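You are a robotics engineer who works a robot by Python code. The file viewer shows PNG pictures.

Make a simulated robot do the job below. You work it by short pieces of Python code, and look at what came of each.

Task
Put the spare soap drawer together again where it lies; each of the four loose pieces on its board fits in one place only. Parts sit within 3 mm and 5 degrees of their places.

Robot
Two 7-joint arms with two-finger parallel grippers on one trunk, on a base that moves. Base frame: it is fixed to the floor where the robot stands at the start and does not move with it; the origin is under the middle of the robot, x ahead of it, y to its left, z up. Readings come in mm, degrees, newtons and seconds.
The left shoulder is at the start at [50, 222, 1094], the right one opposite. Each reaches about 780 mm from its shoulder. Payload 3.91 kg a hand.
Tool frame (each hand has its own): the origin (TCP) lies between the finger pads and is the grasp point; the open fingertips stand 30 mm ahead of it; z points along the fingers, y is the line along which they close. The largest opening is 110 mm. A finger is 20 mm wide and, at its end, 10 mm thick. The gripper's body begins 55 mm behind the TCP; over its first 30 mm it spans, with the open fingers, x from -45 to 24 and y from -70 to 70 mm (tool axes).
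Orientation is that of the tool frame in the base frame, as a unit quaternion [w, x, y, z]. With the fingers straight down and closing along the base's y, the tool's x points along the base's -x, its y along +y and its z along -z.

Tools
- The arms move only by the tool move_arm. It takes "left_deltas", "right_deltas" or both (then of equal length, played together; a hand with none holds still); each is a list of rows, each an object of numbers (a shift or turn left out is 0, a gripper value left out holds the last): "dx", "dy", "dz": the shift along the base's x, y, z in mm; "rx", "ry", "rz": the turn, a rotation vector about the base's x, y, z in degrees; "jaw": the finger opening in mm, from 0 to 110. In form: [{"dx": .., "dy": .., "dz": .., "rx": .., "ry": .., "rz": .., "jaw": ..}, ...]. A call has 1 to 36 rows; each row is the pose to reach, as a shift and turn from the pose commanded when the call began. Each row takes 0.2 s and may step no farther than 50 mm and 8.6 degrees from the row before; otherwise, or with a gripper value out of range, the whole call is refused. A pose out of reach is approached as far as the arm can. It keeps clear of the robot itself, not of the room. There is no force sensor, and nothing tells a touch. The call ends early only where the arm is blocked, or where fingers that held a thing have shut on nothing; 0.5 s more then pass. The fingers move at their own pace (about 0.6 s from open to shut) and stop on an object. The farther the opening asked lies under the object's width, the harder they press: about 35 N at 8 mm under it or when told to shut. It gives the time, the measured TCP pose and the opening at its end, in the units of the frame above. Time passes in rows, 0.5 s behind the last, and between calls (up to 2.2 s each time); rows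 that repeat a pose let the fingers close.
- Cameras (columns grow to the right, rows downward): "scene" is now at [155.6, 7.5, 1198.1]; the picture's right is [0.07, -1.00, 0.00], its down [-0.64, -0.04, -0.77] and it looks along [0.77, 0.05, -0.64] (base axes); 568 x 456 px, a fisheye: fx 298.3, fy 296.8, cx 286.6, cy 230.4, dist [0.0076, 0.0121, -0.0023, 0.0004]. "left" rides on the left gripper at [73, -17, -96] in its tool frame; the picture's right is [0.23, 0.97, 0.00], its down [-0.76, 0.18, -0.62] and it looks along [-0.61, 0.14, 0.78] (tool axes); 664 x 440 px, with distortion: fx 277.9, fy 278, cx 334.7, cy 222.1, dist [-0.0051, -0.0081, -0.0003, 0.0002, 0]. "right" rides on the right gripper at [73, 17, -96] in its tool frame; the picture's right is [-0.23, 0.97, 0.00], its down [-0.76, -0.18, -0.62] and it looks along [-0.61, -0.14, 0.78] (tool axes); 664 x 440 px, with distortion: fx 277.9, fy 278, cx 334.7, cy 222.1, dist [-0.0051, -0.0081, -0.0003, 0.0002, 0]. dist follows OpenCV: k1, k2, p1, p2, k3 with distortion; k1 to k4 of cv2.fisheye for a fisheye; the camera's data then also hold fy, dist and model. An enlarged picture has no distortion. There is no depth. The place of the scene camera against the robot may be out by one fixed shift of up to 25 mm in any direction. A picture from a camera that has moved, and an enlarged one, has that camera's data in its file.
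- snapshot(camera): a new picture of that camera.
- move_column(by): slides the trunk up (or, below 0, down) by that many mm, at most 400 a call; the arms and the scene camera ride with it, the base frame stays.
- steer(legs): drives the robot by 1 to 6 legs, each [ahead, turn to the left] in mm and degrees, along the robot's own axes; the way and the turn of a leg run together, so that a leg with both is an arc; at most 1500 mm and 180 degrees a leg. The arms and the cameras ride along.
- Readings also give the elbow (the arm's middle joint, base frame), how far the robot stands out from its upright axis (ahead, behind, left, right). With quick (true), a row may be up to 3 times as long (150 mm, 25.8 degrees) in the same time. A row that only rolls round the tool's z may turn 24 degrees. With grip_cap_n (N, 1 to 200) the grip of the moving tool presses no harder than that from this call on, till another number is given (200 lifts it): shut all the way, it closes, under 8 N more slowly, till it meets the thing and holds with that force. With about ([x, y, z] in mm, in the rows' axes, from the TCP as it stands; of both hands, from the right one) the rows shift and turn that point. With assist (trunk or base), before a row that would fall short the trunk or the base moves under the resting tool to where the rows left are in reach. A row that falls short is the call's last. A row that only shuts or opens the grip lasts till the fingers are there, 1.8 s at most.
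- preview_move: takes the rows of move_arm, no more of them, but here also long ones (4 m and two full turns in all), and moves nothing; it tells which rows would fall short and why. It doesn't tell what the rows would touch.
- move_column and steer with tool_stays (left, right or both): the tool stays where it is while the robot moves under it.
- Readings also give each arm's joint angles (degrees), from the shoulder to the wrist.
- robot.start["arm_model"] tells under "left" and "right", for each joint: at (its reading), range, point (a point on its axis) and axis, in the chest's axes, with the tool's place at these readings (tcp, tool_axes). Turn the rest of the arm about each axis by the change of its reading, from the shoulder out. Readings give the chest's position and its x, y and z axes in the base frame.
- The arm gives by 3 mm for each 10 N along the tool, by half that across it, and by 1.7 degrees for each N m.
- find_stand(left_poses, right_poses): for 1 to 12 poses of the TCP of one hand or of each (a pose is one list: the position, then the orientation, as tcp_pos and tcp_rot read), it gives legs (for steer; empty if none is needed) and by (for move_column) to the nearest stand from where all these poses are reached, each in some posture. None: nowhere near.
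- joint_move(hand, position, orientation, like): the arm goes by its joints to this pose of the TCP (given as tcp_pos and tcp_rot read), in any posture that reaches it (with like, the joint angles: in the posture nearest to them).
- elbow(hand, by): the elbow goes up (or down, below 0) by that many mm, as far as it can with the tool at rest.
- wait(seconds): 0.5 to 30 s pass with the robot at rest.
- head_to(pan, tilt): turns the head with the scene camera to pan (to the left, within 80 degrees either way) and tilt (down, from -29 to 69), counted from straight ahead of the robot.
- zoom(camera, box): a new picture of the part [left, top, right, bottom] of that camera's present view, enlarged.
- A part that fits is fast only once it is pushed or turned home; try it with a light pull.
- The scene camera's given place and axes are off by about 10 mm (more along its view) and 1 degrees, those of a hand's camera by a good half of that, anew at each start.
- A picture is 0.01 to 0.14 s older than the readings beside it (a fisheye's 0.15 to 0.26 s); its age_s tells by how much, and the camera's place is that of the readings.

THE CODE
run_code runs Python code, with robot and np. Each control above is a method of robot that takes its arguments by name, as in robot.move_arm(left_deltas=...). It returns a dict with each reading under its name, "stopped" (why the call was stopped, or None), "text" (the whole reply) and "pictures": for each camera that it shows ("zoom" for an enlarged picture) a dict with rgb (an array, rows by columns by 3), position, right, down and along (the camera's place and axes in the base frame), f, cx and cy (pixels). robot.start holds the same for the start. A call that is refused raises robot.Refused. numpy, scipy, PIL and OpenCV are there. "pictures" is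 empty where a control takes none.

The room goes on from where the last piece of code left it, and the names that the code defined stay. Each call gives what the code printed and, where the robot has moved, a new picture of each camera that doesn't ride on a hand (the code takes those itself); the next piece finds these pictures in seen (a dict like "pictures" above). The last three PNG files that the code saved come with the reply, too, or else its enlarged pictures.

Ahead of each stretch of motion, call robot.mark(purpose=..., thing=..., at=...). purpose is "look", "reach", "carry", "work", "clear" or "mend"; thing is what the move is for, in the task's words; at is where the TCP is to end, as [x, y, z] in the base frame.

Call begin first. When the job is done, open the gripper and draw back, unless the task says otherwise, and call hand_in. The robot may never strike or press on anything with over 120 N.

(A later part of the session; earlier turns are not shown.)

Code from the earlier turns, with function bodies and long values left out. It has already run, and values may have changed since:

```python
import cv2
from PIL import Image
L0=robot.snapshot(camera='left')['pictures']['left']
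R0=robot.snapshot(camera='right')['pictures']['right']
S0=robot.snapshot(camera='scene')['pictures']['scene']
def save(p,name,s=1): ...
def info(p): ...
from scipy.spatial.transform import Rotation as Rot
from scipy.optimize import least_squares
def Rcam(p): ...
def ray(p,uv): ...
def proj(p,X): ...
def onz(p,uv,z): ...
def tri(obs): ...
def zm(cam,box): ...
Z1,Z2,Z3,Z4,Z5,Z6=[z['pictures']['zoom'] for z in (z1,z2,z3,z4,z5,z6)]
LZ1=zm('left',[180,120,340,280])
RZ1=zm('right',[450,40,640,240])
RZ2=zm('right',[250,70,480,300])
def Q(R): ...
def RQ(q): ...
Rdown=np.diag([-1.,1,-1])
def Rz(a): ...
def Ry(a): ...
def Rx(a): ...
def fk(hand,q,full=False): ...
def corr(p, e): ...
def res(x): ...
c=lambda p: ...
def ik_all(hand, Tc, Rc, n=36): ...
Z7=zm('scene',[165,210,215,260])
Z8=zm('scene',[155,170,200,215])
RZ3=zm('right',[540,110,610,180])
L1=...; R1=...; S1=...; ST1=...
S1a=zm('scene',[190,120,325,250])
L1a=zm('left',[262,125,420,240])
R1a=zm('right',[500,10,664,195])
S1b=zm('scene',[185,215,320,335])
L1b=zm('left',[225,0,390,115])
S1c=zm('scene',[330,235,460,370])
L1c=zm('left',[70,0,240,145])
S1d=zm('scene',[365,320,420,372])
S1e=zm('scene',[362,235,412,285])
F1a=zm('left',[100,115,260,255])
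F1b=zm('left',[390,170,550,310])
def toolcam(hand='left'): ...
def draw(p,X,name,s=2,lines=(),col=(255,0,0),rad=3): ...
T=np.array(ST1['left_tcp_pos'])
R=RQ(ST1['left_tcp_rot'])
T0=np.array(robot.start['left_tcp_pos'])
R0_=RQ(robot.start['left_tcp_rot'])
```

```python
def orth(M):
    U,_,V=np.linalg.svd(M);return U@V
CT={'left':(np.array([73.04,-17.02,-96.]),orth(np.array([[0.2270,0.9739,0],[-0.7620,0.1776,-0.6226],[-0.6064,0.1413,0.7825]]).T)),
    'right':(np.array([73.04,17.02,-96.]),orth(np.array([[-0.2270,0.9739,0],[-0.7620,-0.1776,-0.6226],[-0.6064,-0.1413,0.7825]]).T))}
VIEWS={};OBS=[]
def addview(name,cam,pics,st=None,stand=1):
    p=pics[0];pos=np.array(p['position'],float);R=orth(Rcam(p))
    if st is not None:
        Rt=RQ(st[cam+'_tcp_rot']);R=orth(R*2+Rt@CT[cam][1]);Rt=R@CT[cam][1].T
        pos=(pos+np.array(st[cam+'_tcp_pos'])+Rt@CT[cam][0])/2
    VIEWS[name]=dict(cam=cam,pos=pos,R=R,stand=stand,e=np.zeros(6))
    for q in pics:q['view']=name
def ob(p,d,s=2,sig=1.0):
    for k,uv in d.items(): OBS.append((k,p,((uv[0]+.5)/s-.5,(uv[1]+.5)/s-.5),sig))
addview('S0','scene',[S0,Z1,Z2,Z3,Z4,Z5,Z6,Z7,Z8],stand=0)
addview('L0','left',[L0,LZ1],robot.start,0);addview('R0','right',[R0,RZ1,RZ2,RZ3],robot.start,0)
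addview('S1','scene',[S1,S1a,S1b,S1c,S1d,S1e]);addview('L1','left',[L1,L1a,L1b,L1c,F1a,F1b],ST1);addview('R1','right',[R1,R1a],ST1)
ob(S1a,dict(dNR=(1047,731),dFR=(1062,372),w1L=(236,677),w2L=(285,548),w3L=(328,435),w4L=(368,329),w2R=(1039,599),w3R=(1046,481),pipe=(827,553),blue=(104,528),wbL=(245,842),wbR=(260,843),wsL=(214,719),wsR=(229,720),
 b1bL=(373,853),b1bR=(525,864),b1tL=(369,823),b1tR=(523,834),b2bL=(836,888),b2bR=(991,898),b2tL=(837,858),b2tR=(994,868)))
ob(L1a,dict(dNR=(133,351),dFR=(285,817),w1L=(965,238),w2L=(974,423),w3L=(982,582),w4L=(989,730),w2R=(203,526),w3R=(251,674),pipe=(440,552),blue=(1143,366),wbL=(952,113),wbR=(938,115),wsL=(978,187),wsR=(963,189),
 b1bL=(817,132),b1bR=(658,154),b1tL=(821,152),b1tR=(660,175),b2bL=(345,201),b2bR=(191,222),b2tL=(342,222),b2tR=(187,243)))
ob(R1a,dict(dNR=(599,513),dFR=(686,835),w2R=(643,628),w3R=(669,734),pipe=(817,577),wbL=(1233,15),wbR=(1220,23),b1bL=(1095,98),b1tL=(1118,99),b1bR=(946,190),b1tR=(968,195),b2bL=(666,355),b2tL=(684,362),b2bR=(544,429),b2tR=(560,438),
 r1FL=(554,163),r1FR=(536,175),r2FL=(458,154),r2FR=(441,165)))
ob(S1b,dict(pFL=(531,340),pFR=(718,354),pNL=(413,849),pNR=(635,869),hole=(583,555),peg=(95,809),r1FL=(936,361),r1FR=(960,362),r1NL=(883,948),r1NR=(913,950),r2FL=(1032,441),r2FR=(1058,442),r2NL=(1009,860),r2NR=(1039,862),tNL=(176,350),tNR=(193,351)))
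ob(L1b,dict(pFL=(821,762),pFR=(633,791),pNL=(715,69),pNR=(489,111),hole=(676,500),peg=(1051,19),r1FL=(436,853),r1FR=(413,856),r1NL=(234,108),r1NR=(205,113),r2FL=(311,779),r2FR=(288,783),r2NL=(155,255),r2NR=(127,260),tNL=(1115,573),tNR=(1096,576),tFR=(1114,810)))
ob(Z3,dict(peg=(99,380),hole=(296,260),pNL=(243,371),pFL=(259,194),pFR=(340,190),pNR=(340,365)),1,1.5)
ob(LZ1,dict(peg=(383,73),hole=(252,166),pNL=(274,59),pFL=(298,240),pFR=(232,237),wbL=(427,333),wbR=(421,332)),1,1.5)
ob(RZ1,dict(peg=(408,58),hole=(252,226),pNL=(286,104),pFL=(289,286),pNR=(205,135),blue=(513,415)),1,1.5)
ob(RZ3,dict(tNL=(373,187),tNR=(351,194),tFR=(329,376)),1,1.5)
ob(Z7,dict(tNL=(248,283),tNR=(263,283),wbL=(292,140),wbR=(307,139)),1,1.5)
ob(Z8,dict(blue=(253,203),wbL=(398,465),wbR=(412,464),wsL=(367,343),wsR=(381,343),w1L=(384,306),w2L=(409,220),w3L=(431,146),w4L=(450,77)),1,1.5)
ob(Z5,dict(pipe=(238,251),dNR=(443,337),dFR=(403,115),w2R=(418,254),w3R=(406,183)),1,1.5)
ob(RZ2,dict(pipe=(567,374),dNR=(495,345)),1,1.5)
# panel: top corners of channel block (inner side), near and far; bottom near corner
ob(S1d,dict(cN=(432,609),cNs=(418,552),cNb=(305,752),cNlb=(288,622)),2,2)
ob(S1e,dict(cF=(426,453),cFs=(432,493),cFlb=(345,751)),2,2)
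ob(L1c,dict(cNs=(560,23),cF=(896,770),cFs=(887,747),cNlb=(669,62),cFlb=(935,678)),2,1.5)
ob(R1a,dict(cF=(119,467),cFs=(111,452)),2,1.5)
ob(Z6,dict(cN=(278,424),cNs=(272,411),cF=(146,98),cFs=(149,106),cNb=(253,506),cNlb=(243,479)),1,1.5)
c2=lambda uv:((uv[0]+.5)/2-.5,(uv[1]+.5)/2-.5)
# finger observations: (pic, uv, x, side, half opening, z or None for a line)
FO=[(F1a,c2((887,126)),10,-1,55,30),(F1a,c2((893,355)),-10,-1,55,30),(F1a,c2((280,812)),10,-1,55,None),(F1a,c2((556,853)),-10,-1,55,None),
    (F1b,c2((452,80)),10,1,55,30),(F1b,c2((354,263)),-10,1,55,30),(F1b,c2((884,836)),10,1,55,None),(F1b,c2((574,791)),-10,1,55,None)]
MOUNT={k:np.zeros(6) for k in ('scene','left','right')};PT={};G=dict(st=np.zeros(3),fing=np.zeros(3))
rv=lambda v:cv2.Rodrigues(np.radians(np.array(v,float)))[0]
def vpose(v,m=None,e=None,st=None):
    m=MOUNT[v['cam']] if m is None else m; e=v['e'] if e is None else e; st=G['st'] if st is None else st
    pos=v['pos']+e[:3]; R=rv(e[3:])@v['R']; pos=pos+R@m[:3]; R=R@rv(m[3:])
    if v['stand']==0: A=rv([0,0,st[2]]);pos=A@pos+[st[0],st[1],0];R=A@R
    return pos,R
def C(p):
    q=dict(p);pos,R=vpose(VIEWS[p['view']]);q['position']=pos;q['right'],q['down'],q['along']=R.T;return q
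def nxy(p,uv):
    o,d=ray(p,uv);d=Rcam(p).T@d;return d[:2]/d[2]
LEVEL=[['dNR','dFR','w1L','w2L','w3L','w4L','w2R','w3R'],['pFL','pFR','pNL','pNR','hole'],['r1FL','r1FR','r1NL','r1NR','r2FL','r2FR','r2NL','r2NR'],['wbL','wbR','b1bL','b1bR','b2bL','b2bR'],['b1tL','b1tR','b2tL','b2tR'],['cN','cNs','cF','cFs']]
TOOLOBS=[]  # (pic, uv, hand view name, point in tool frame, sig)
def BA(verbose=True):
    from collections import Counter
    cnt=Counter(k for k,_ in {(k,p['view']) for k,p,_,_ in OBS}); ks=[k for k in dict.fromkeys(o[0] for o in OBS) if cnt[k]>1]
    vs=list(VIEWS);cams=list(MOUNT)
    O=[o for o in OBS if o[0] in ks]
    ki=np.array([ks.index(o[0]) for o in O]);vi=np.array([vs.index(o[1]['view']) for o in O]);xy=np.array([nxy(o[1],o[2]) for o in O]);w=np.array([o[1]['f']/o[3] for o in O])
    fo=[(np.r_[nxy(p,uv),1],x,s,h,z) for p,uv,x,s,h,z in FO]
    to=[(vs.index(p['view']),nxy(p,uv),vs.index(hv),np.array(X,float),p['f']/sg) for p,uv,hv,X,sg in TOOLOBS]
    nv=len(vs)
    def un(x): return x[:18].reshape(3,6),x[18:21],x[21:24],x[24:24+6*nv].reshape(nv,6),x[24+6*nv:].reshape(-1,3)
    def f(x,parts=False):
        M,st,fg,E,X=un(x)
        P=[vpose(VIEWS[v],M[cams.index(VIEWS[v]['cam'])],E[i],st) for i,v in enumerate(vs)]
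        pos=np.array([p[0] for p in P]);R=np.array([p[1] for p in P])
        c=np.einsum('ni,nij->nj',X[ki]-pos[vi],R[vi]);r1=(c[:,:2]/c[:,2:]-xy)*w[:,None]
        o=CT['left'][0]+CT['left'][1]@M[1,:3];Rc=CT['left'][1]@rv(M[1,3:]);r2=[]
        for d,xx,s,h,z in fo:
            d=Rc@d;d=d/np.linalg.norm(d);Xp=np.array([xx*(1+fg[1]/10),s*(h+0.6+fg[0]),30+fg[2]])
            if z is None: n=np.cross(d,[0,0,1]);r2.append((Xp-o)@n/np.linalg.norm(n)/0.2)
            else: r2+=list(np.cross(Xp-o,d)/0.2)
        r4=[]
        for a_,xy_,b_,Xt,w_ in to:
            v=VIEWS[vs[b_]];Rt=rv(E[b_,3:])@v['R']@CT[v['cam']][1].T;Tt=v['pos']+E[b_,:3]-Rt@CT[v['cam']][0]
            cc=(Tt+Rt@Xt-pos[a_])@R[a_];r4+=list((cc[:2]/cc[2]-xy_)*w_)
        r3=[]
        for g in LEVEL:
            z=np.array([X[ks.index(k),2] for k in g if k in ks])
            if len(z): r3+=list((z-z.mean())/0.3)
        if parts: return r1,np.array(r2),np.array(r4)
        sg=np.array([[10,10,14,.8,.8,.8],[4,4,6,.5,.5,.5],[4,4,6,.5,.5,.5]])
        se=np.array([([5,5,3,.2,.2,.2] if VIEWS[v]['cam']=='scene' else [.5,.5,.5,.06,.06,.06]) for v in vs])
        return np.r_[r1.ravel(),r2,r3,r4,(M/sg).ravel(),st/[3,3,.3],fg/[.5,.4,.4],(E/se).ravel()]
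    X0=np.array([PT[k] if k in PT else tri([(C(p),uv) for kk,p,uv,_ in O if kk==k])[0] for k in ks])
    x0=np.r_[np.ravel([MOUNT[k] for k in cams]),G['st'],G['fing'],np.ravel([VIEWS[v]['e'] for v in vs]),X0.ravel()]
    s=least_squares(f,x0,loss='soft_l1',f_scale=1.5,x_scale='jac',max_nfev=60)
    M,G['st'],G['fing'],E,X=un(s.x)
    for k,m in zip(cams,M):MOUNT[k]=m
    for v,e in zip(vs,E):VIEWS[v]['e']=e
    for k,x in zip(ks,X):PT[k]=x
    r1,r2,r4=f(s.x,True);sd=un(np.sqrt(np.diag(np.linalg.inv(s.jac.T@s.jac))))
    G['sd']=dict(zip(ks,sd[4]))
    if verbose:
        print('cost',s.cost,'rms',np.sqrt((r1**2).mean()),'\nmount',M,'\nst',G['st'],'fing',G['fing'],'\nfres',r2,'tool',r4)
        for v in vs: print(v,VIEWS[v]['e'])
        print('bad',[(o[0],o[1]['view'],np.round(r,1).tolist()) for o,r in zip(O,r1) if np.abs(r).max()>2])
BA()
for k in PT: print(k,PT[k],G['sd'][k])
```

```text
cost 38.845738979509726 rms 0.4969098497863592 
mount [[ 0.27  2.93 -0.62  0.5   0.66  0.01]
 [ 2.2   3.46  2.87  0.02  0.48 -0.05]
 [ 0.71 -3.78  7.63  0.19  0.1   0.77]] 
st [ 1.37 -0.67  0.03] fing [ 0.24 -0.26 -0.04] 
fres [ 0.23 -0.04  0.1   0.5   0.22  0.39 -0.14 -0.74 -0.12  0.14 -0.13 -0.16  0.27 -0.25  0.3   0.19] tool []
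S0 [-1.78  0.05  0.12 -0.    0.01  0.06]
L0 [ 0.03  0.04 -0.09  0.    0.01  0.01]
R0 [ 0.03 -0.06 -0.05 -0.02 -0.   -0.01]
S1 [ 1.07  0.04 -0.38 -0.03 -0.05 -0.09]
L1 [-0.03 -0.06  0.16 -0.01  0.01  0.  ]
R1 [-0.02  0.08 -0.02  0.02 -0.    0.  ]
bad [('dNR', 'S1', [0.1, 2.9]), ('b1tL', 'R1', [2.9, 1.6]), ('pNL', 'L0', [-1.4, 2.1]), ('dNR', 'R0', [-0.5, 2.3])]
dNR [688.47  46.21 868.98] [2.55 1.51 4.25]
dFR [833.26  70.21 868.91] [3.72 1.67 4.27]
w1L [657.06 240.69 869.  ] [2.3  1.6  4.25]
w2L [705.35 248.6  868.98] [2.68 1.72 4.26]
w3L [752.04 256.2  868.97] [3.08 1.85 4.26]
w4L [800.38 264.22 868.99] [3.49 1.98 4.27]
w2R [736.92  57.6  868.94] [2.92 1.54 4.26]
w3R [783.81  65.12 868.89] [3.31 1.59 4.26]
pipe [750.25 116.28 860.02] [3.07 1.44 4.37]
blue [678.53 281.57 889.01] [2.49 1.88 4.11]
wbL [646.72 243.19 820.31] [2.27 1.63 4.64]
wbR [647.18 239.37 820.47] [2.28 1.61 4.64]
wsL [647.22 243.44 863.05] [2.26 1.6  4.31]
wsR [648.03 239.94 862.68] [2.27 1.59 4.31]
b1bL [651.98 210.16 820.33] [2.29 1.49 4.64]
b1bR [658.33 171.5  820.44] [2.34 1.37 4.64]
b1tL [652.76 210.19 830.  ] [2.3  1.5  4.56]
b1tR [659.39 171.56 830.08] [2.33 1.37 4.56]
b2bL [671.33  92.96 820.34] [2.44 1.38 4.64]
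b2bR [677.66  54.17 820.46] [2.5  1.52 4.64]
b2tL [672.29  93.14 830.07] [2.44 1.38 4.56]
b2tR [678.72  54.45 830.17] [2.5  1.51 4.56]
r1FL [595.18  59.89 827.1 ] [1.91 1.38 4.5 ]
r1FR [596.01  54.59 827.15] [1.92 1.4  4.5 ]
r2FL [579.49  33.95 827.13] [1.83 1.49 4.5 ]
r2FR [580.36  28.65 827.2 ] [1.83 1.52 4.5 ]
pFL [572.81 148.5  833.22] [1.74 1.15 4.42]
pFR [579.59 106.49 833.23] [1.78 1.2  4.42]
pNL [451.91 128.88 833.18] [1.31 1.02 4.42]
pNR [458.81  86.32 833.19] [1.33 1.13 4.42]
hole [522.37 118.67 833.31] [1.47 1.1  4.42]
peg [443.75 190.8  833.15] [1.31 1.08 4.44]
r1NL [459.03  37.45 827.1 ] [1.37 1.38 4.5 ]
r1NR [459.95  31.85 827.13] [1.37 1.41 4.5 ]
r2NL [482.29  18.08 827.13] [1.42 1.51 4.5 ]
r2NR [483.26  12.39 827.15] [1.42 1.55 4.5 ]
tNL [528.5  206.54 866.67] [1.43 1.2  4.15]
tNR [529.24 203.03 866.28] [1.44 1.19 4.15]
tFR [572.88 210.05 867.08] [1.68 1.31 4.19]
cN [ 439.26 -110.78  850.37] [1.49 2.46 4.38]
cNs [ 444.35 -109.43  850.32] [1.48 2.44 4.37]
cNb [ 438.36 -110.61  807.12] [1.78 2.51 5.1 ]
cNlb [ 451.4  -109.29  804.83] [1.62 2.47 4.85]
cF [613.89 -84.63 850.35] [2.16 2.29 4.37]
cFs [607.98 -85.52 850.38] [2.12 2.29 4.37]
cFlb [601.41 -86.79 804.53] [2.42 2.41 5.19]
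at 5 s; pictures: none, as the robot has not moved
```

```python
from scipy.spatial.transform import Slerp
def toolpose(vn):
    v=VIEWS[vn];Rt=rv(v['e'][3:])@v['R']@CT[v['cam']][1].T;return v['pos']+v['e'][:3]-Rt@CT[v['cam']][0],Rt
CMD={'left':list(toolpose('L1'))+[110.],'right':list(toolpose('R1'))+[110.]}
def yawof(R): M=R@Rdown.T; return Rot.from_matrix(M).as_euler('ZYX',degrees=True)
def path(hand,wps,R1=None,dyaw=None,jaw=None,vmax=42,wmax=8.0,rad=40,nmin=2,rspan=(0,1),n=None):
    P0,R0,j0=CMD[hand];W=[P0]+[np.array(w,float) for w in wps]
    pl=[W[0]]
    for i in range(1,len(W)-1):
        a_,b_=W[i-1]-W[i],W[i+1]-W[i];ra=min(rad,np.linalg.norm(a_)*.5);rb=min(rad,np.linalg.norm(b_)*.5)
        A=W[i]+a_/np.linalg.norm(a_)*ra;B=W[i]+b_/np.linalg.norm(b_)*rb
        pl+=[(1-t)**2*A+2*t*(1-t)*W[i]+t*t*B for t in np.linspace(0,1,12)]
    pl.append(W[-1]);pl=np.array(pl);sl=np.r_[0,np.cumsum(np.linalg.norm(np.diff(pl,axis=0),axis=1)+1e-9)]
    if dyaw is None:
        dyaw=0.
    Rrest=np.zeros(3) if R1 is None else Rot.from_matrix(R1@(Rz(dyaw)@R0).T).as_rotvec(degrees=True)
    for N in ([n] if n else range(nmin,37)):
        t=(np.arange(N)+.5);v=np.minimum(1,np.minimum(t,N-t)/2.0);u=np.cumsum(v)/v.sum()
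        Ps=np.array([np.interp(u*sl[-1],sl,pl[:,k]) for k in range(3)]).T
        ur=np.clip((u-rspan[0])/(rspan[1]-rspan[0]),0,1)
        Rs=[rv(Rrest*x)@Rz(dyaw*x) for x in ur]
        st=np.linalg.norm(np.diff(np.vstack([P0,Ps]),axis=0),axis=1).max()
        sr=max(np.degrees(Rot.from_matrix(b_@a_.T).magnitude()) for a_,b_ in zip([np.eye(3)]+Rs[:-1],Rs))
        if st<=vmax and sr<=wmax: break
    rows=[]
    for P,R,x in zip(Ps,Rs,u):
        d=P-P0;w=Rot.from_matrix(R).as_rotvec(degrees=True)
        row=dict(zip(('dx','dy','dz','rx','ry','rz'),map(float,np.r_[d,w])))
        if jaw is not None: row['jaw']=float(j0+(jaw-j0)*min(1,x*1.4))
        rows.append(row)
    return rows
LOG=[]
def go(left=None,right=None,**kw):
    a={}
    if left: a['left_deltas']=left
    if right: a['right_deltas']=right
    r=robot.move_arm(**a,**kw)
    for h,rows in (('left',left),('right',right)):
        if rows:
            e=rows[-1];CMD[h][0]=CMD[h][0]+[e.get('dx',0),e.get('dy',0),e.get('dz',0)];CMD[h][1]=rv([e.get('rx',0),e.get('ry',0),e.get('rz',0)])@CMD[h][1]
            js=[x['jaw'] for x in rows if 'jaw' in x]
            if js: CMD[h][2]=js[-1]
            print(h,'cmd',CMD[h][0],yawof(CMD[h][1]),'meas',r[h+'_tcp_pos'],yawof(RQ(r[h+'_tcp_rot'])),'w',r[h+'_width'],'\n  q',r[h+'_joint angles'],'elbow',r[h+'_elbow'])
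    print('t',r['t'],'stopped',r['stopped'],'chest',r['chest position'],list(r['pictures']))
    global ST;ST=r;LOG.append((CMD['left'][0].copy(),CMD['left'][1].copy(),r));return r
# right hand: aside, its camera kept on the drawer
PR=np.array([530,-320,1150.]);RR=CMD['right'][1].copy()
for _ in range(8):
    cp=PR+RR@CT['right'][0];want=np.array([735,170,880])-cp;want/=np.linalg.norm(want)
    have=RR@CT['right'][1]@np.array([0.15,-0.42,1]);have/=np.linalg.norm(have)
    ax=np.cross(have,want);RR=Rot.from_rotvec(ax/np.linalg.norm(ax)*np.arcsin(np.linalg.norm(ax))).as_matrix()@RR
print(cp,Rot.from_matrix(RR@CMD['right'][1].T).as_rotvec(degrees=True),RR)
rowsL=path('left',[[550,208,960]],R1=Rz(9.3)@Rdown,jaw=40)
rowsR=path('right',[PR],R1=RR,n=len(rowsL));print(len(rowsL))
print(robot.preview_move(left_deltas=rowsL,right_deltas=rowsR)['text'])
```

```text
[ 442.04 -382.62 1206.42] [ 50.02 -17.27  15.65] [[-0.98 -0.14  0.15]
 [ 0.03  0.62  0.78]
 [-0.2   0.77 -0.61]]
9
every row is in reach
at 5 s; pictures: scene
```

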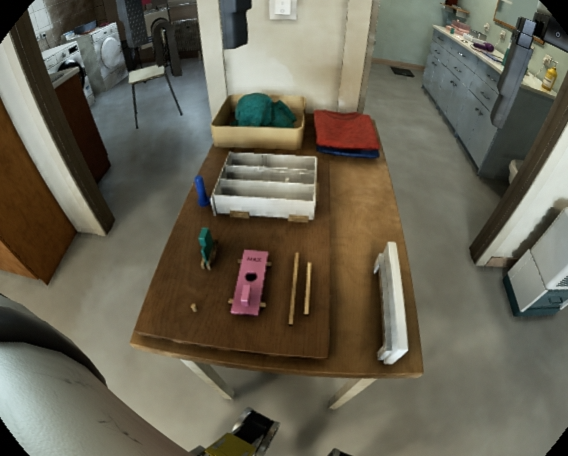

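```python
robot.mark(purpose='reach',thing='teal divider',at=[550,208,900])
r=go(rowsL,rowsR);ST2=r
snap=lambda c:robot.snapshot(camera=c)['pictures'][c]
L2=snap('left');R2=snap('right');S2=snap('scene')
save(L2,'L2.png',2);save(R2,'R2.png',1.5);info(S2)
```

```text
left cmd [550. 208. 960.] [9.3 0.  0. ] meas [548.5, 207.4, 960.7] [9.18 0.1  0.24] w 39.9 
  q [-33.3, 122.2, 16.2, 125.5, -78.2, 58.5, -112.0] elbow [402.1, 406.1, 1298.4]
right cmd [ 530. -320. 1150.] [ -1.47 -11.74  51.75] meas [528.6, -319.0, 1149.6] [ -1.75 -11.68  52.07] w 110.3 
  q [79.8, 62.9, -59.0, 94.7, -47.9, 83.0, -160.1] elbow [239.2, -529.9, 1157.5]
t 6.9 stopped None chest [149.5, -17.3, 1173.0] []
{'position': [287.6, 1.0, 1257.9], 'right': [0.263, -0.9648, 0.0], 'down': [-0.7401, -0.2018, -0.6415], 'along': [0.6189, 0.1687, -0.7671], 'f': 298.3, 'cx': 286.6, 'cy': 230.4, 'fy': 296.8, 'dist': [0.0076, 0.0121, -0.0023, 0.0004], 'model': 'fisheye', 'age_s': 0.234}
at 7 s; pictures: scene, L2.png, R2.png
```

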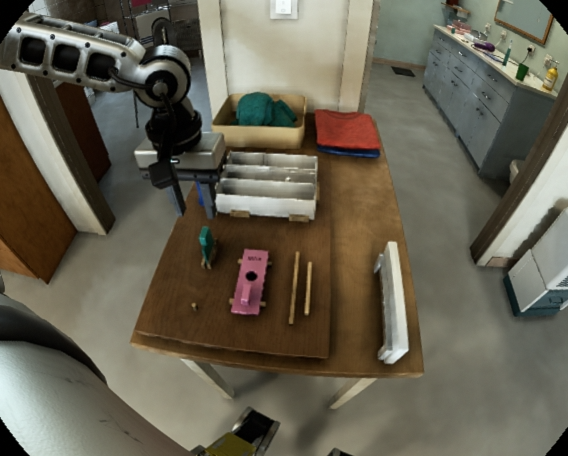

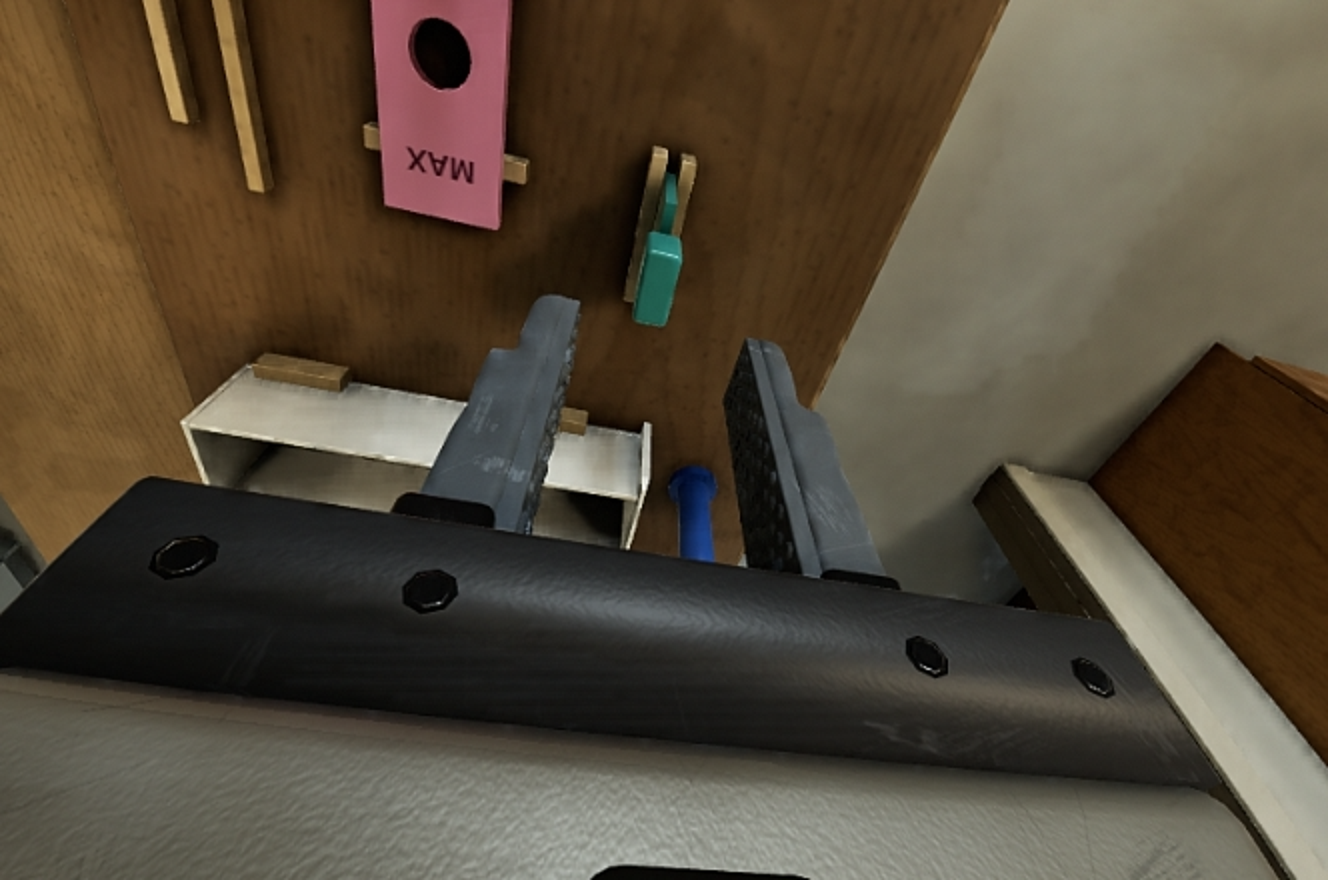

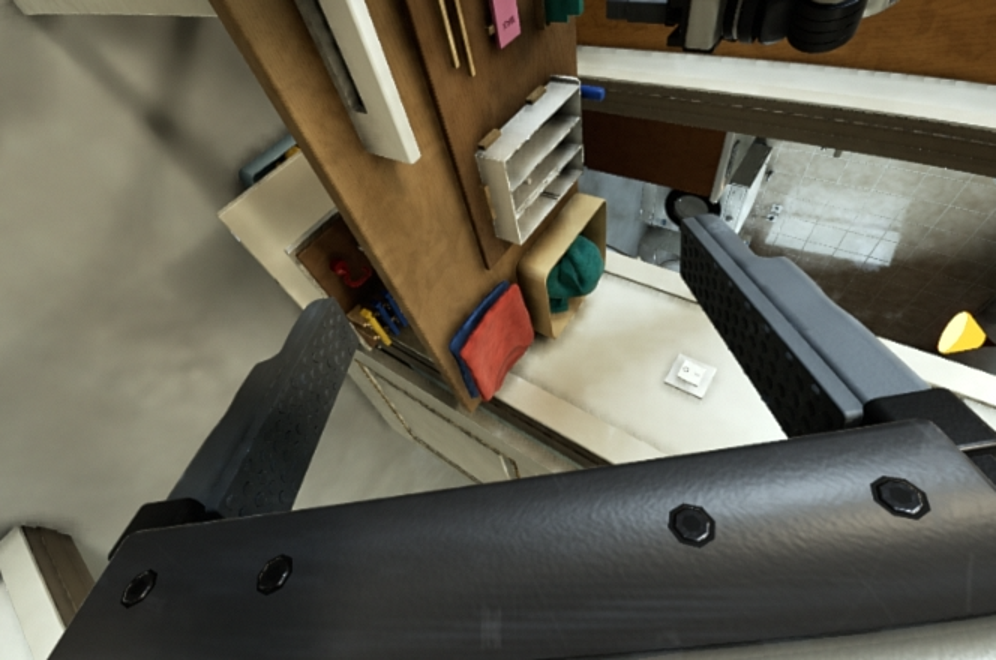

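```python
L2a=zm('left',[60,0,280,130]);L2b=zm('left',[250,65,420,215]);L2c=zm('left',[85,150,340,280])
save(L2a,'L2a.png',2);save(L2b,'L2b.png',2);save(L2c,'L2c.png',2)
```

```text
at 7 s; pictures: L2a.png, L2b.png, L2c.png
```

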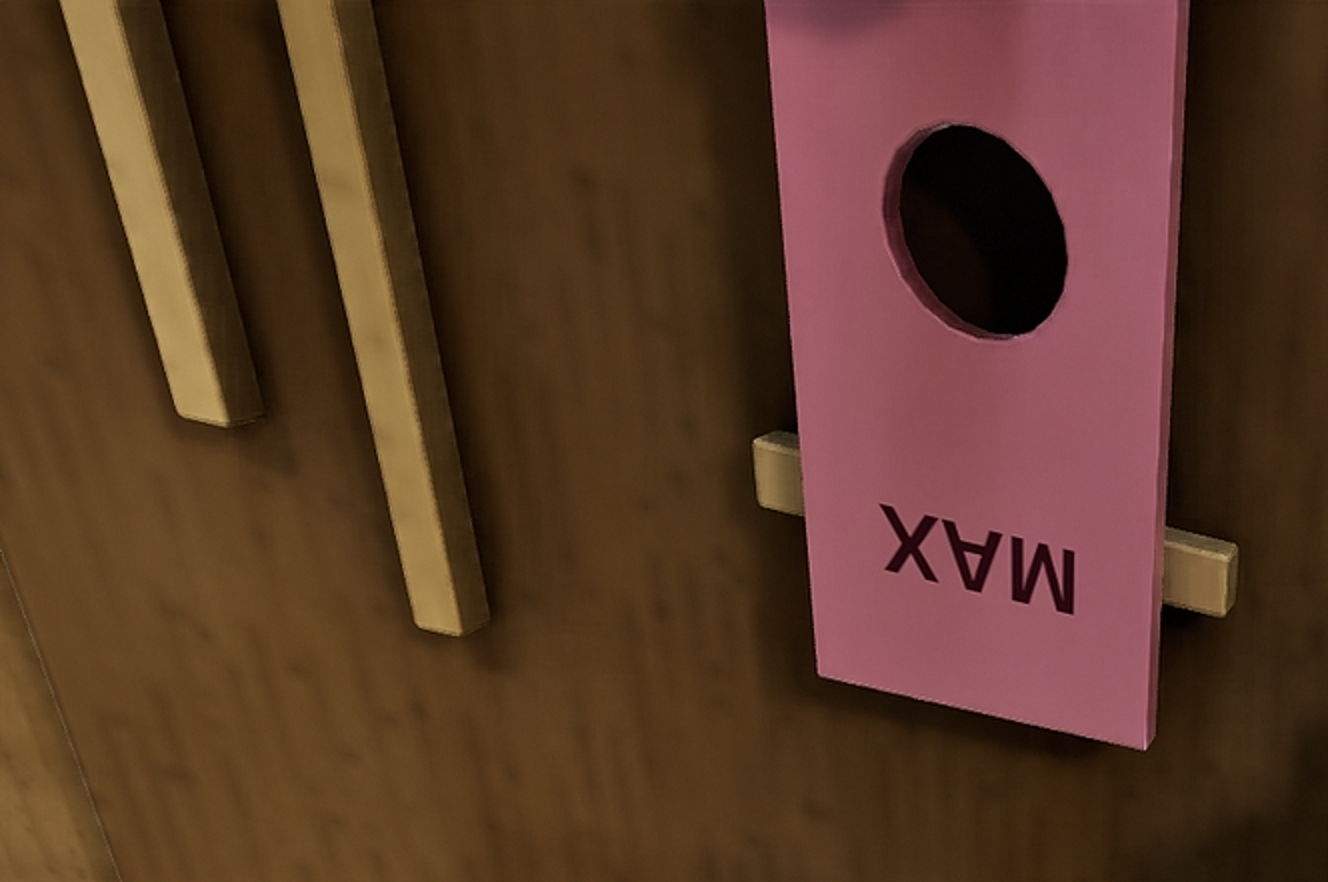

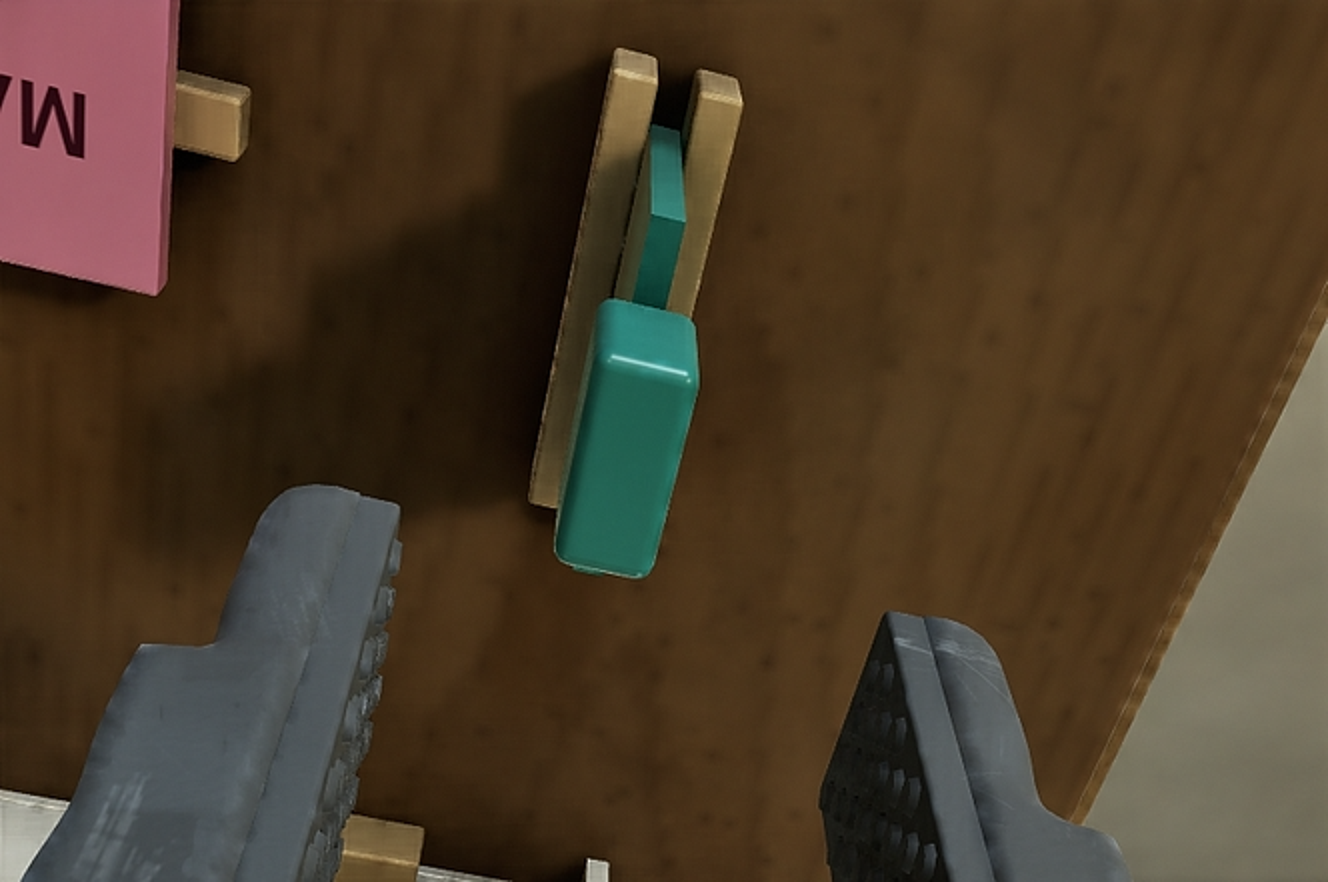

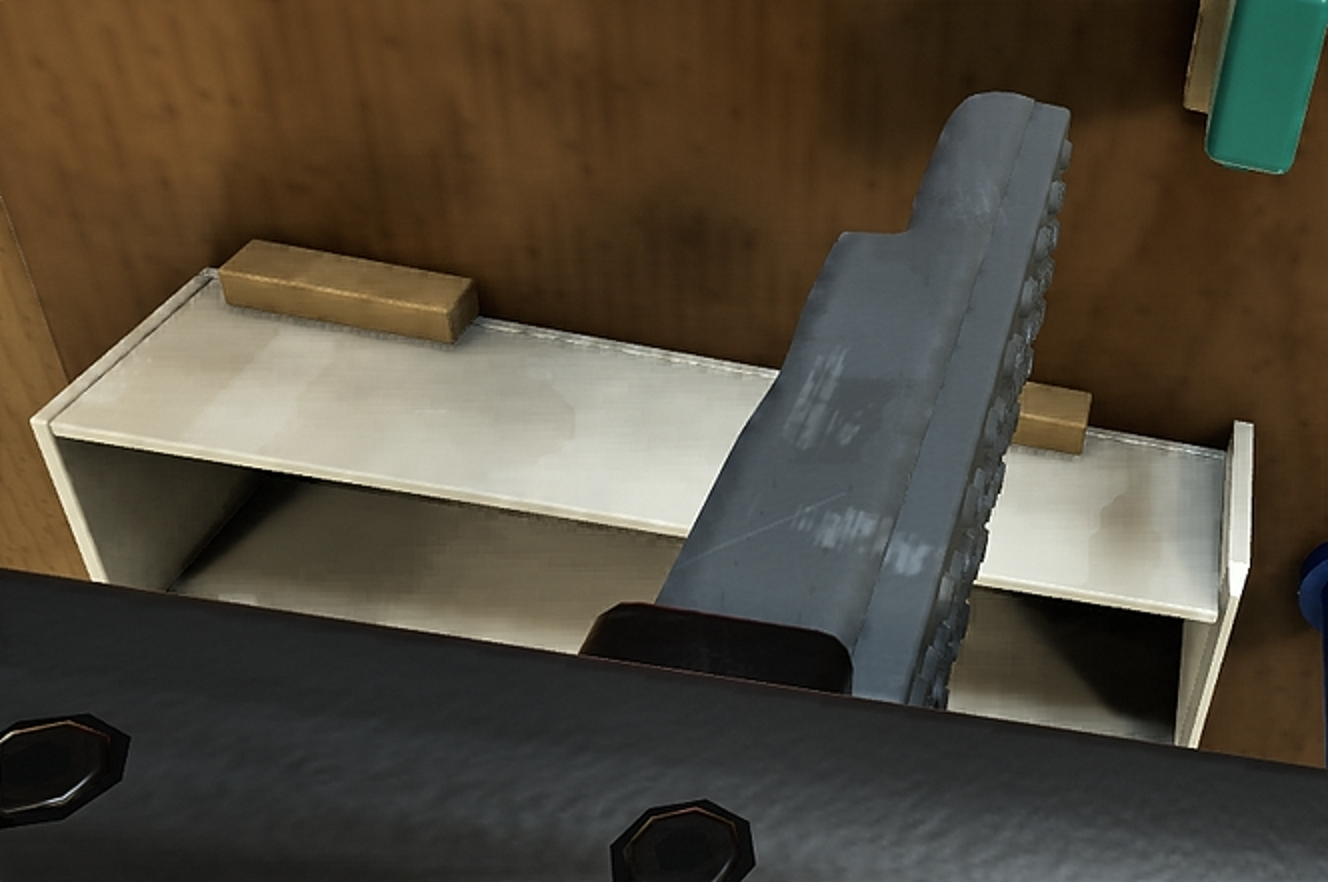

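```python
S2a=zm('scene',[160,175,260,275]);R2a=zm('right',[300,40,420,170]);R2b=zm('right',[170,0,360,120])
save(S2a,'S2a.png',2);save(R2a,'R2a.png',2);save(R2b,'R2b.png',2)
```

```text
at 7 s; pictures: S2a.png, R2a.png, R2b.png
```

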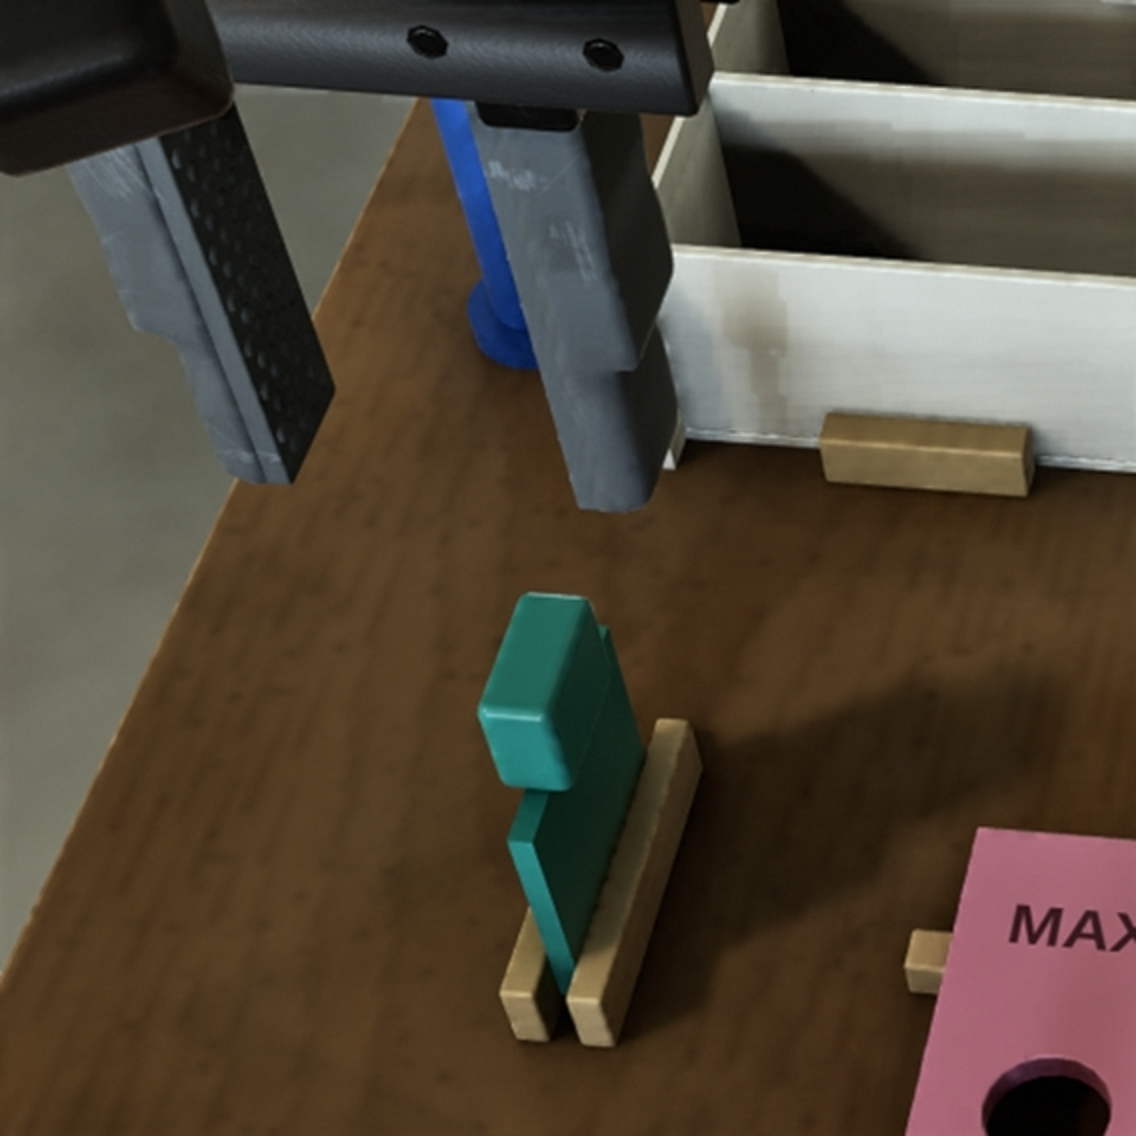

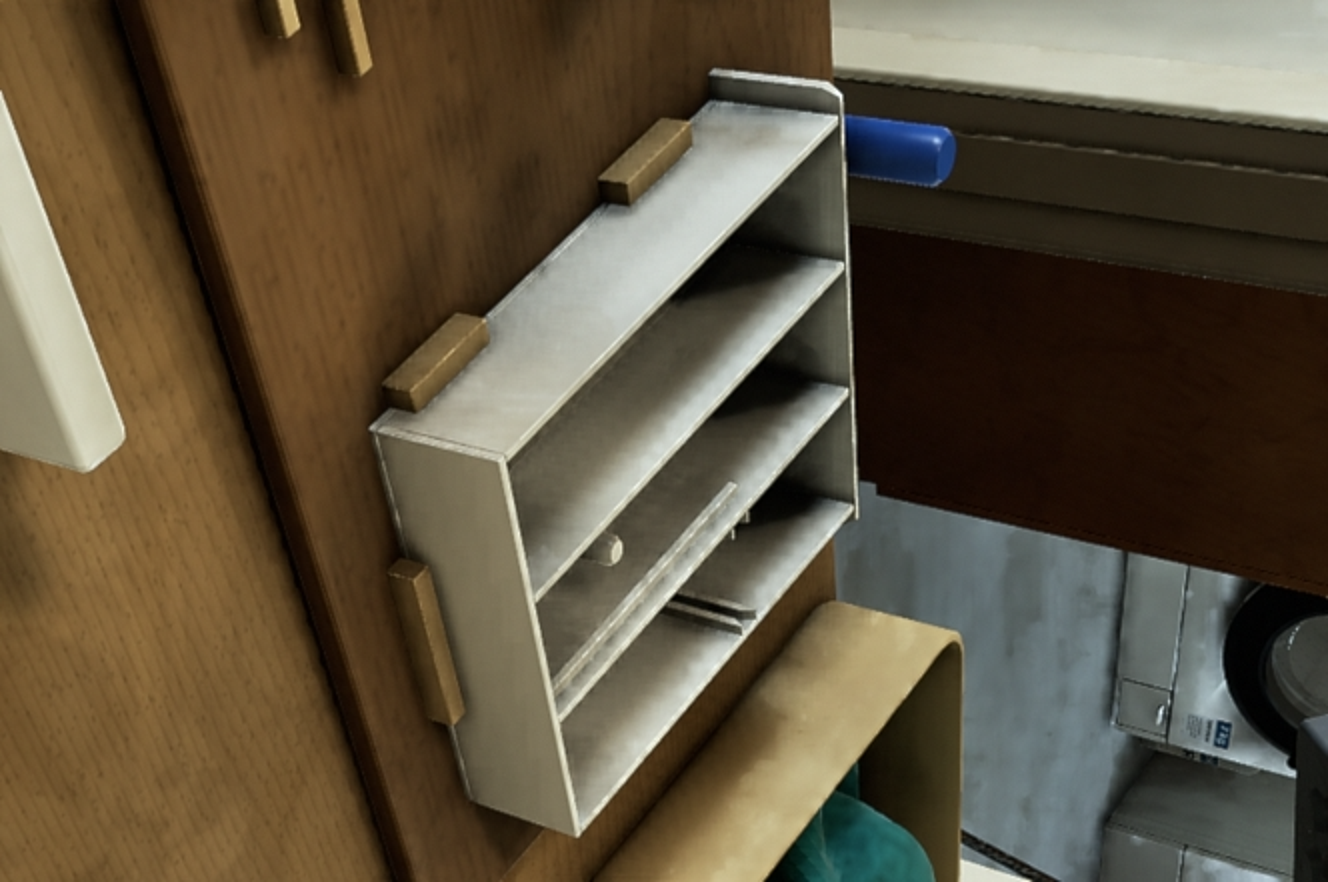

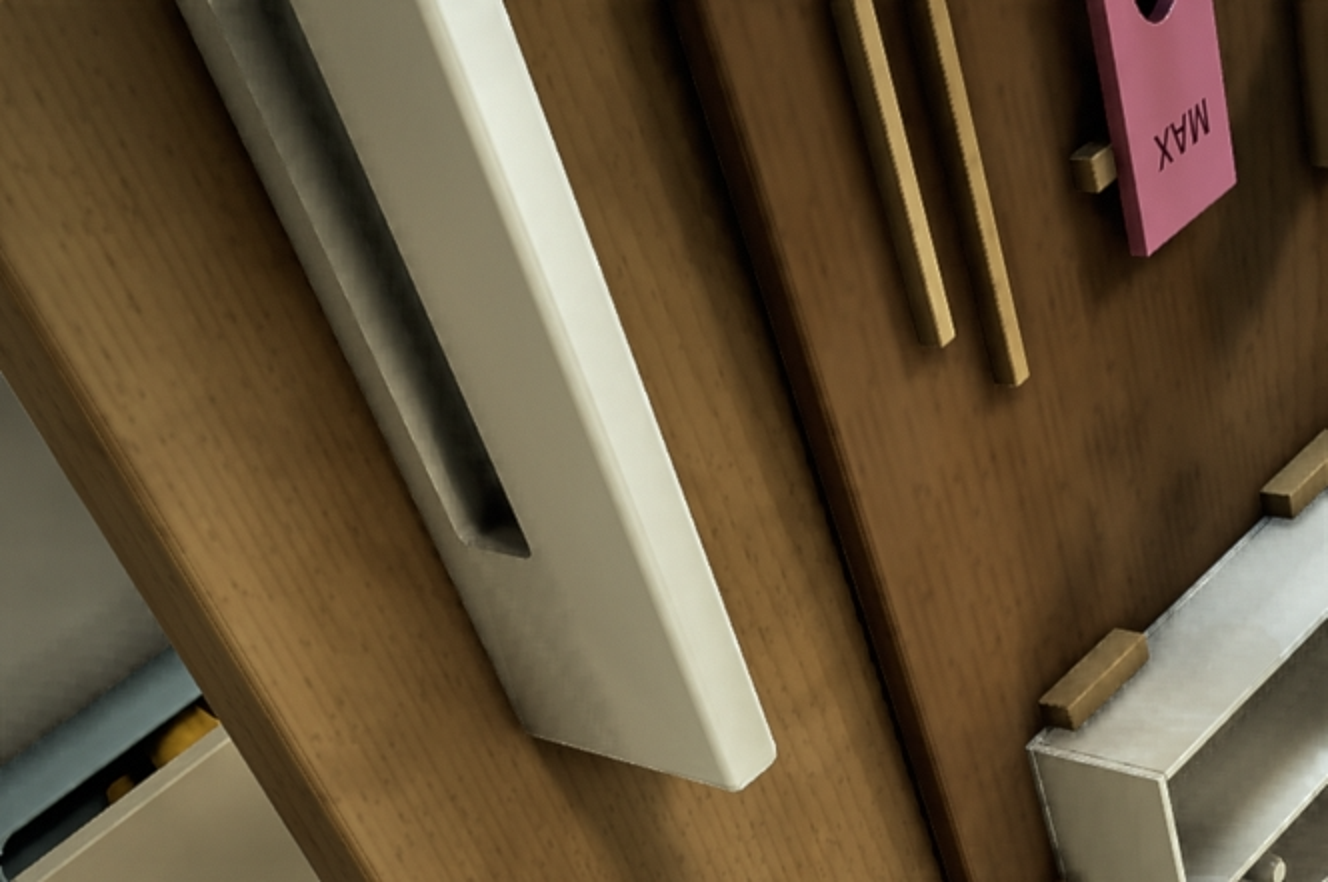

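```python
addview('L2','left',[L2,L2a,L2b,L2c],ST2);addview('R2','right',[R2,R2a,R2b],ST2);addview('S2','scene',[S2,S2a]);VIEWS['S2']['e']=VIEWS['S1']['e'].copy()
ob(L2a,dict(pFL=(1146,750),pFR=(818,675),hole=(975,232),r1FL=(461,637),r1FR=(417,629),r2FL=(226,427),r2FR=(178,417)),2,1.5)
ob(L2b,dict(tNL=(685,222),tNR=(651,216),tFR=(574,570),tbL=(680,131),tbR=(652,125)),2,1.5)
ob(L1b,dict(tbL=(1098,532),tbR=(1080,535)))
ob(L2c,dict(dNR=(30,420),w1L=(1216,617),wbL=(1253,423),wbR=(1234,420),wsL=(1250,565),wsR=(1230,561),b1bL=(1092,392),b1tL=(1088,423),b2bL=(473,277),b2bR=(253,238),b2tL=(447,310),b2tR=(218,271)))
ob(R2a,dict(dNR=(499,461),dFR=(576,838),w1L=(836,119),w2L=(842,265),w3L=(847,392),w4L=(853,508),w2R=(537,597),w3R=(560,719),pipe=(616,550),blue=(945,157),wbL=(713,68),wbR=(709,73),wsL=(829,81),wsR=(825,87),
  b1bL=(660,117),b1tL=(689,121),b1bR=(597,181),b1tR=(626,186),b2bL=(456,312),b2tL=(484,319),b2bR=(382,386),b2tR=(410,393),r1FL=(372,67),r1FR=(359,77),r2FL=(300,28),r2FR=(287,39)))
ob(R2b,dict(pFL=(1237,181),pFR=(1147,256)))
ob(S2a,dict(tNL=(508,841),tNR=(531,842),tFR=(607,626),pFL=(979,828),w2L=(711,73),b1bL=(825,481),b1bR=(1028,496),b1tL=(820,443),b1tR=(1023,458)))
TOOLOBS+=[(S2a,c2((292,485)),'L2',(9.75,20.8,30),1.),(S2a,c2((335,388)),'L2',(-9.75,20.8,30),1.),(S2a,c2((580,507)),'L2',(9.75,-20.8,30),1.)]
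FO+=[(L2b,c2((401,504)),10,-1,20,30),(L2b,c2((888,611)),10,1,20,30),(L2b,c2((819,806)),-10,1,20,30)]
# the scene camera has not moved: tie S2 to S1 by re-using S1's observations
def tie(p):
    for k,q,uv,sg in list(OBS):
        if q['view']=='S1' and k in ('dFR','w4L','pipe','pNL','pNR','r2NR','r2FR','b2bR','peg'):
            o,d=ray(q,uv);X=o+d*np.linalg.norm(PT[k]-o);OBS.append((k,p,tuple(proj(p,X)[0]),2.))
tie(S2a)
BA()
for k in PT: print(k,PT[k],G['sd'][k])
print(toolpose('L2')[0],yawof(toolpose('L2')[1]))
```

```text
cost 72.98170794750622 rms 0.5396905076062479 
mount [[ 1.76  5.21 -0.4   0.53  0.71 -0.05]
 [ 2.22  3.05  3.35  0.04  0.47 -0.06]
 [-2.62 -3.78  9.52  0.14  0.05  0.78]] 
st [-0.69 -0.07  0.03] fing [ 0.27 -0.18  0.48] 
fres [ 0.07  0.15  0.08  0.35  1.17  0.61 -0.31 -0.47  0.45  0.33  0.03  0.4   1.2  -0.41  0.58 -0.08  0.31  0.33  0.16 -0.35 -0.06 -0.15 -0.8  -4.41
  0.71] tool [ 0.25 -0.02  0.96  0.26 -0.52  1.05]
S0 [-1.61 -0.89  0.14  0.05  0.04  0.04]
L0 [-0.02  0.01 -0.12 -0.    0.02  0.  ]
R0 [ 0.02 -0.01 -0.13 -0.02  0.01 -0.01]
S1 [ 0.46  0.16  0.03 -0.01 -0.02 -0.12]
L1 [ 0.09 -0.23  0.4  -0.03 -0.02 -0.  ]
R1 [ 0.13  0.16  0.15  0.05 -0.03  0.  ]
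L2 [-0.12  0.11  0.    0.01  0.02  0.  ]
R2 [-0.08 -0.06 -0.26 -0.03  0.01  0.  ]
S2 [-0.01  0.31 -0.55 -0.06 -0.07  0.06]
bad [('dNR', 'S1', [0.2, 3.3]), ('b1tL', 'R1', [3.8, 0.8]), ('pNL', 'L0', [-1.4, 2.1]), ('dNR', 'R0', [-0.4, 2.1]), ('dFR', 'S2', [2.1, -0.3])]
dNR [691.29  44.46 863.36] [0.96 0.68 0.96]
dFR [838.15  68.81 863.2 ] [1.37 0.86 1.02]
w1L [659.62 241.21 863.34] [0.9  0.76 1.  ]
w2L [708.68 249.1  863.38] [1.02 0.84 1.01]
w3L [755.83 256.86 863.3 ] [1.14 0.92 1.02]
w4L [804.6  265.08 863.35] [1.28 1.01 1.03]
w2R [740.29  56.09 863.43] [1.11 0.74 1.  ]
w3R [787.85  63.65 863.32] [1.23 0.8  1.01]
pipe [754.23 115.5  853.99] [1.19 0.78 1.12]
blue [681.49 282.6  883.5 ] [1.02 0.9  1.08]
wbL [649.32 243.73 814.02] [0.89 0.79 1.07]
wbR [649.78 239.84 814.24] [0.9  0.78 1.07]
wsL [649.51 243.93 857.81] [0.94 0.77 1.1 ]
wsR [650.11 240.25 857.76] [0.96 0.77 1.13]
b1bL [654.6  210.23 814.05] [0.89 0.74 1.07]
b1bR [661.3  171.09 814.16] [0.93 0.73 1.07]
b1tL [654.87 210.15 824.6 ] [0.9  0.75 1.05]
b1tR [661.77 171.05 824.68] [0.91 0.72 1.05]
b2bL [674.01  91.69 814.12] [0.95 0.68 1.06]
b2bR [680.73  52.8  814.14] [0.99 0.71 1.05]
b2tL [674.64  91.72 824.76] [0.95 0.68 1.03]
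b2tR [681.38  52.71 824.87] [0.98 0.7  1.03]
r1FL [597.09  58.35 821.32] [0.82 0.63 0.98]
r1FR [598.    52.97 821.33] [0.83 0.64 0.98]
r2FL [581.12  32.1  821.42] [0.81 0.65 0.97]
r2FR [582.04  26.78 821.46] [0.82 0.65 0.97]
pFL [574.2  147.94 827.52] [0.75 0.58 0.98]
pFR [581.2  105.47 827.46] [0.77 0.59 0.97]
pNL [452.08 128.1  827.37] [0.69 0.58 0.99]
pNR [459.09  85.13 827.41] [0.71 0.59 0.99]
hole [523.33 117.75 827.54] [0.7  0.56 0.98]
peg [443.86 190.82 827.05] [0.69 0.62 1.19]
r1NL [459.32  35.7  821.33] [0.76 0.65 1.  ]
r1NR [460.25  30.04 821.36] [0.76 0.65 1.  ]
r2NL [482.83  16.11 821.36] [0.78 0.67 1.  ]
r2NR [483.77  10.42 821.38] [0.78 0.67 1.  ]
tNL [529.67 206.72 860.88] [0.65 0.58 0.92]
tNR [530.46 203.13 860.59] [0.65 0.57 0.92]
tFR [574.67 210.31 861.12] [0.75 0.65 1.02]
cN [ 439.29 -114.13  844.84] [0.95 0.94 1.21]
cNs [ 444.44 -112.77  844.79] [0.92 0.92 1.19]
cNb [ 438.45 -114.02  800.99] [1.32 1.08 2.35]
cNlb [ 451.59 -112.67  798.78] [1.04 0.98 1.63]
cF [615.86 -87.74 844.83] [1.15 0.86 1.19]
cFs [609.89 -88.64 844.85] [1.14 0.86 1.19]
cFlb [603.26 -89.96 798.56] [1.62 1.07 2.38]
tbL [530.96 207.87 810.36] [ 3.64  2.16 19.6 ]
tbR [530.7  203.51 815.65] [ 3.31  1.75 17.57]
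[548.48 207.57 960.8 ] [9.21 0.1  0.19]
at 7 s; pictures: none, as the robot has not moved
```

```python
print(tri([(C(L2b),c2((628,468))),(C(S2a),c2((537,652))),(C(RZ3),(416,323))]))
def rel(target,vn,yaw=None):
    # commanded pose that brings the measured tool (view vn) to target
    T,R=toolpose(vn);P=CMD['left'][0]+np.array(target)-T
    return P,(None if yaw is None else (Rz(yaw)@Rdown)@R.T@CMD['left'][1])
P,R=rel([552.3,208.5,894],'L2',9.3)
rows=path('left',[P],R1=R,jaw=30,vmax=30)
rows.append(dict(rows[-1],jaw=0))
print(len(rows))
robot.mark(purpose='reach',thing='teal divider',at=[552.3,208.5,894])
ST3=go(rows)
L3=snap('left');L3a=zm('left',[240,90,420,240]);S3a=zm('scene',[160,190,260,290]);save(L3,'L3.png',2);save(L3a,'L3a.png',2);save(S3a,'S3a.png',2)
```

```text
(array([552.24, 208.7 , 879.76]), [0.5, 0.7, 0.2])
5
left cmd [553.82 208.93 893.2 ] [ 9.39 -0.1  -0.19] meas [553.1, 209.1, 893.8] [ 9.17  0.15 -0.45] w 10.9 
  q [-47.6, 124.9, 16.4, 122.0, -87.1, 47.5, -107.7] elbow [437.5, 389.7, 1278.0]
t 8.5 stopped None chest [149.6, -17.3, 1173.0] []
at 9 s; pictures: scene, L3.png, L3a.png, S3a.png
```

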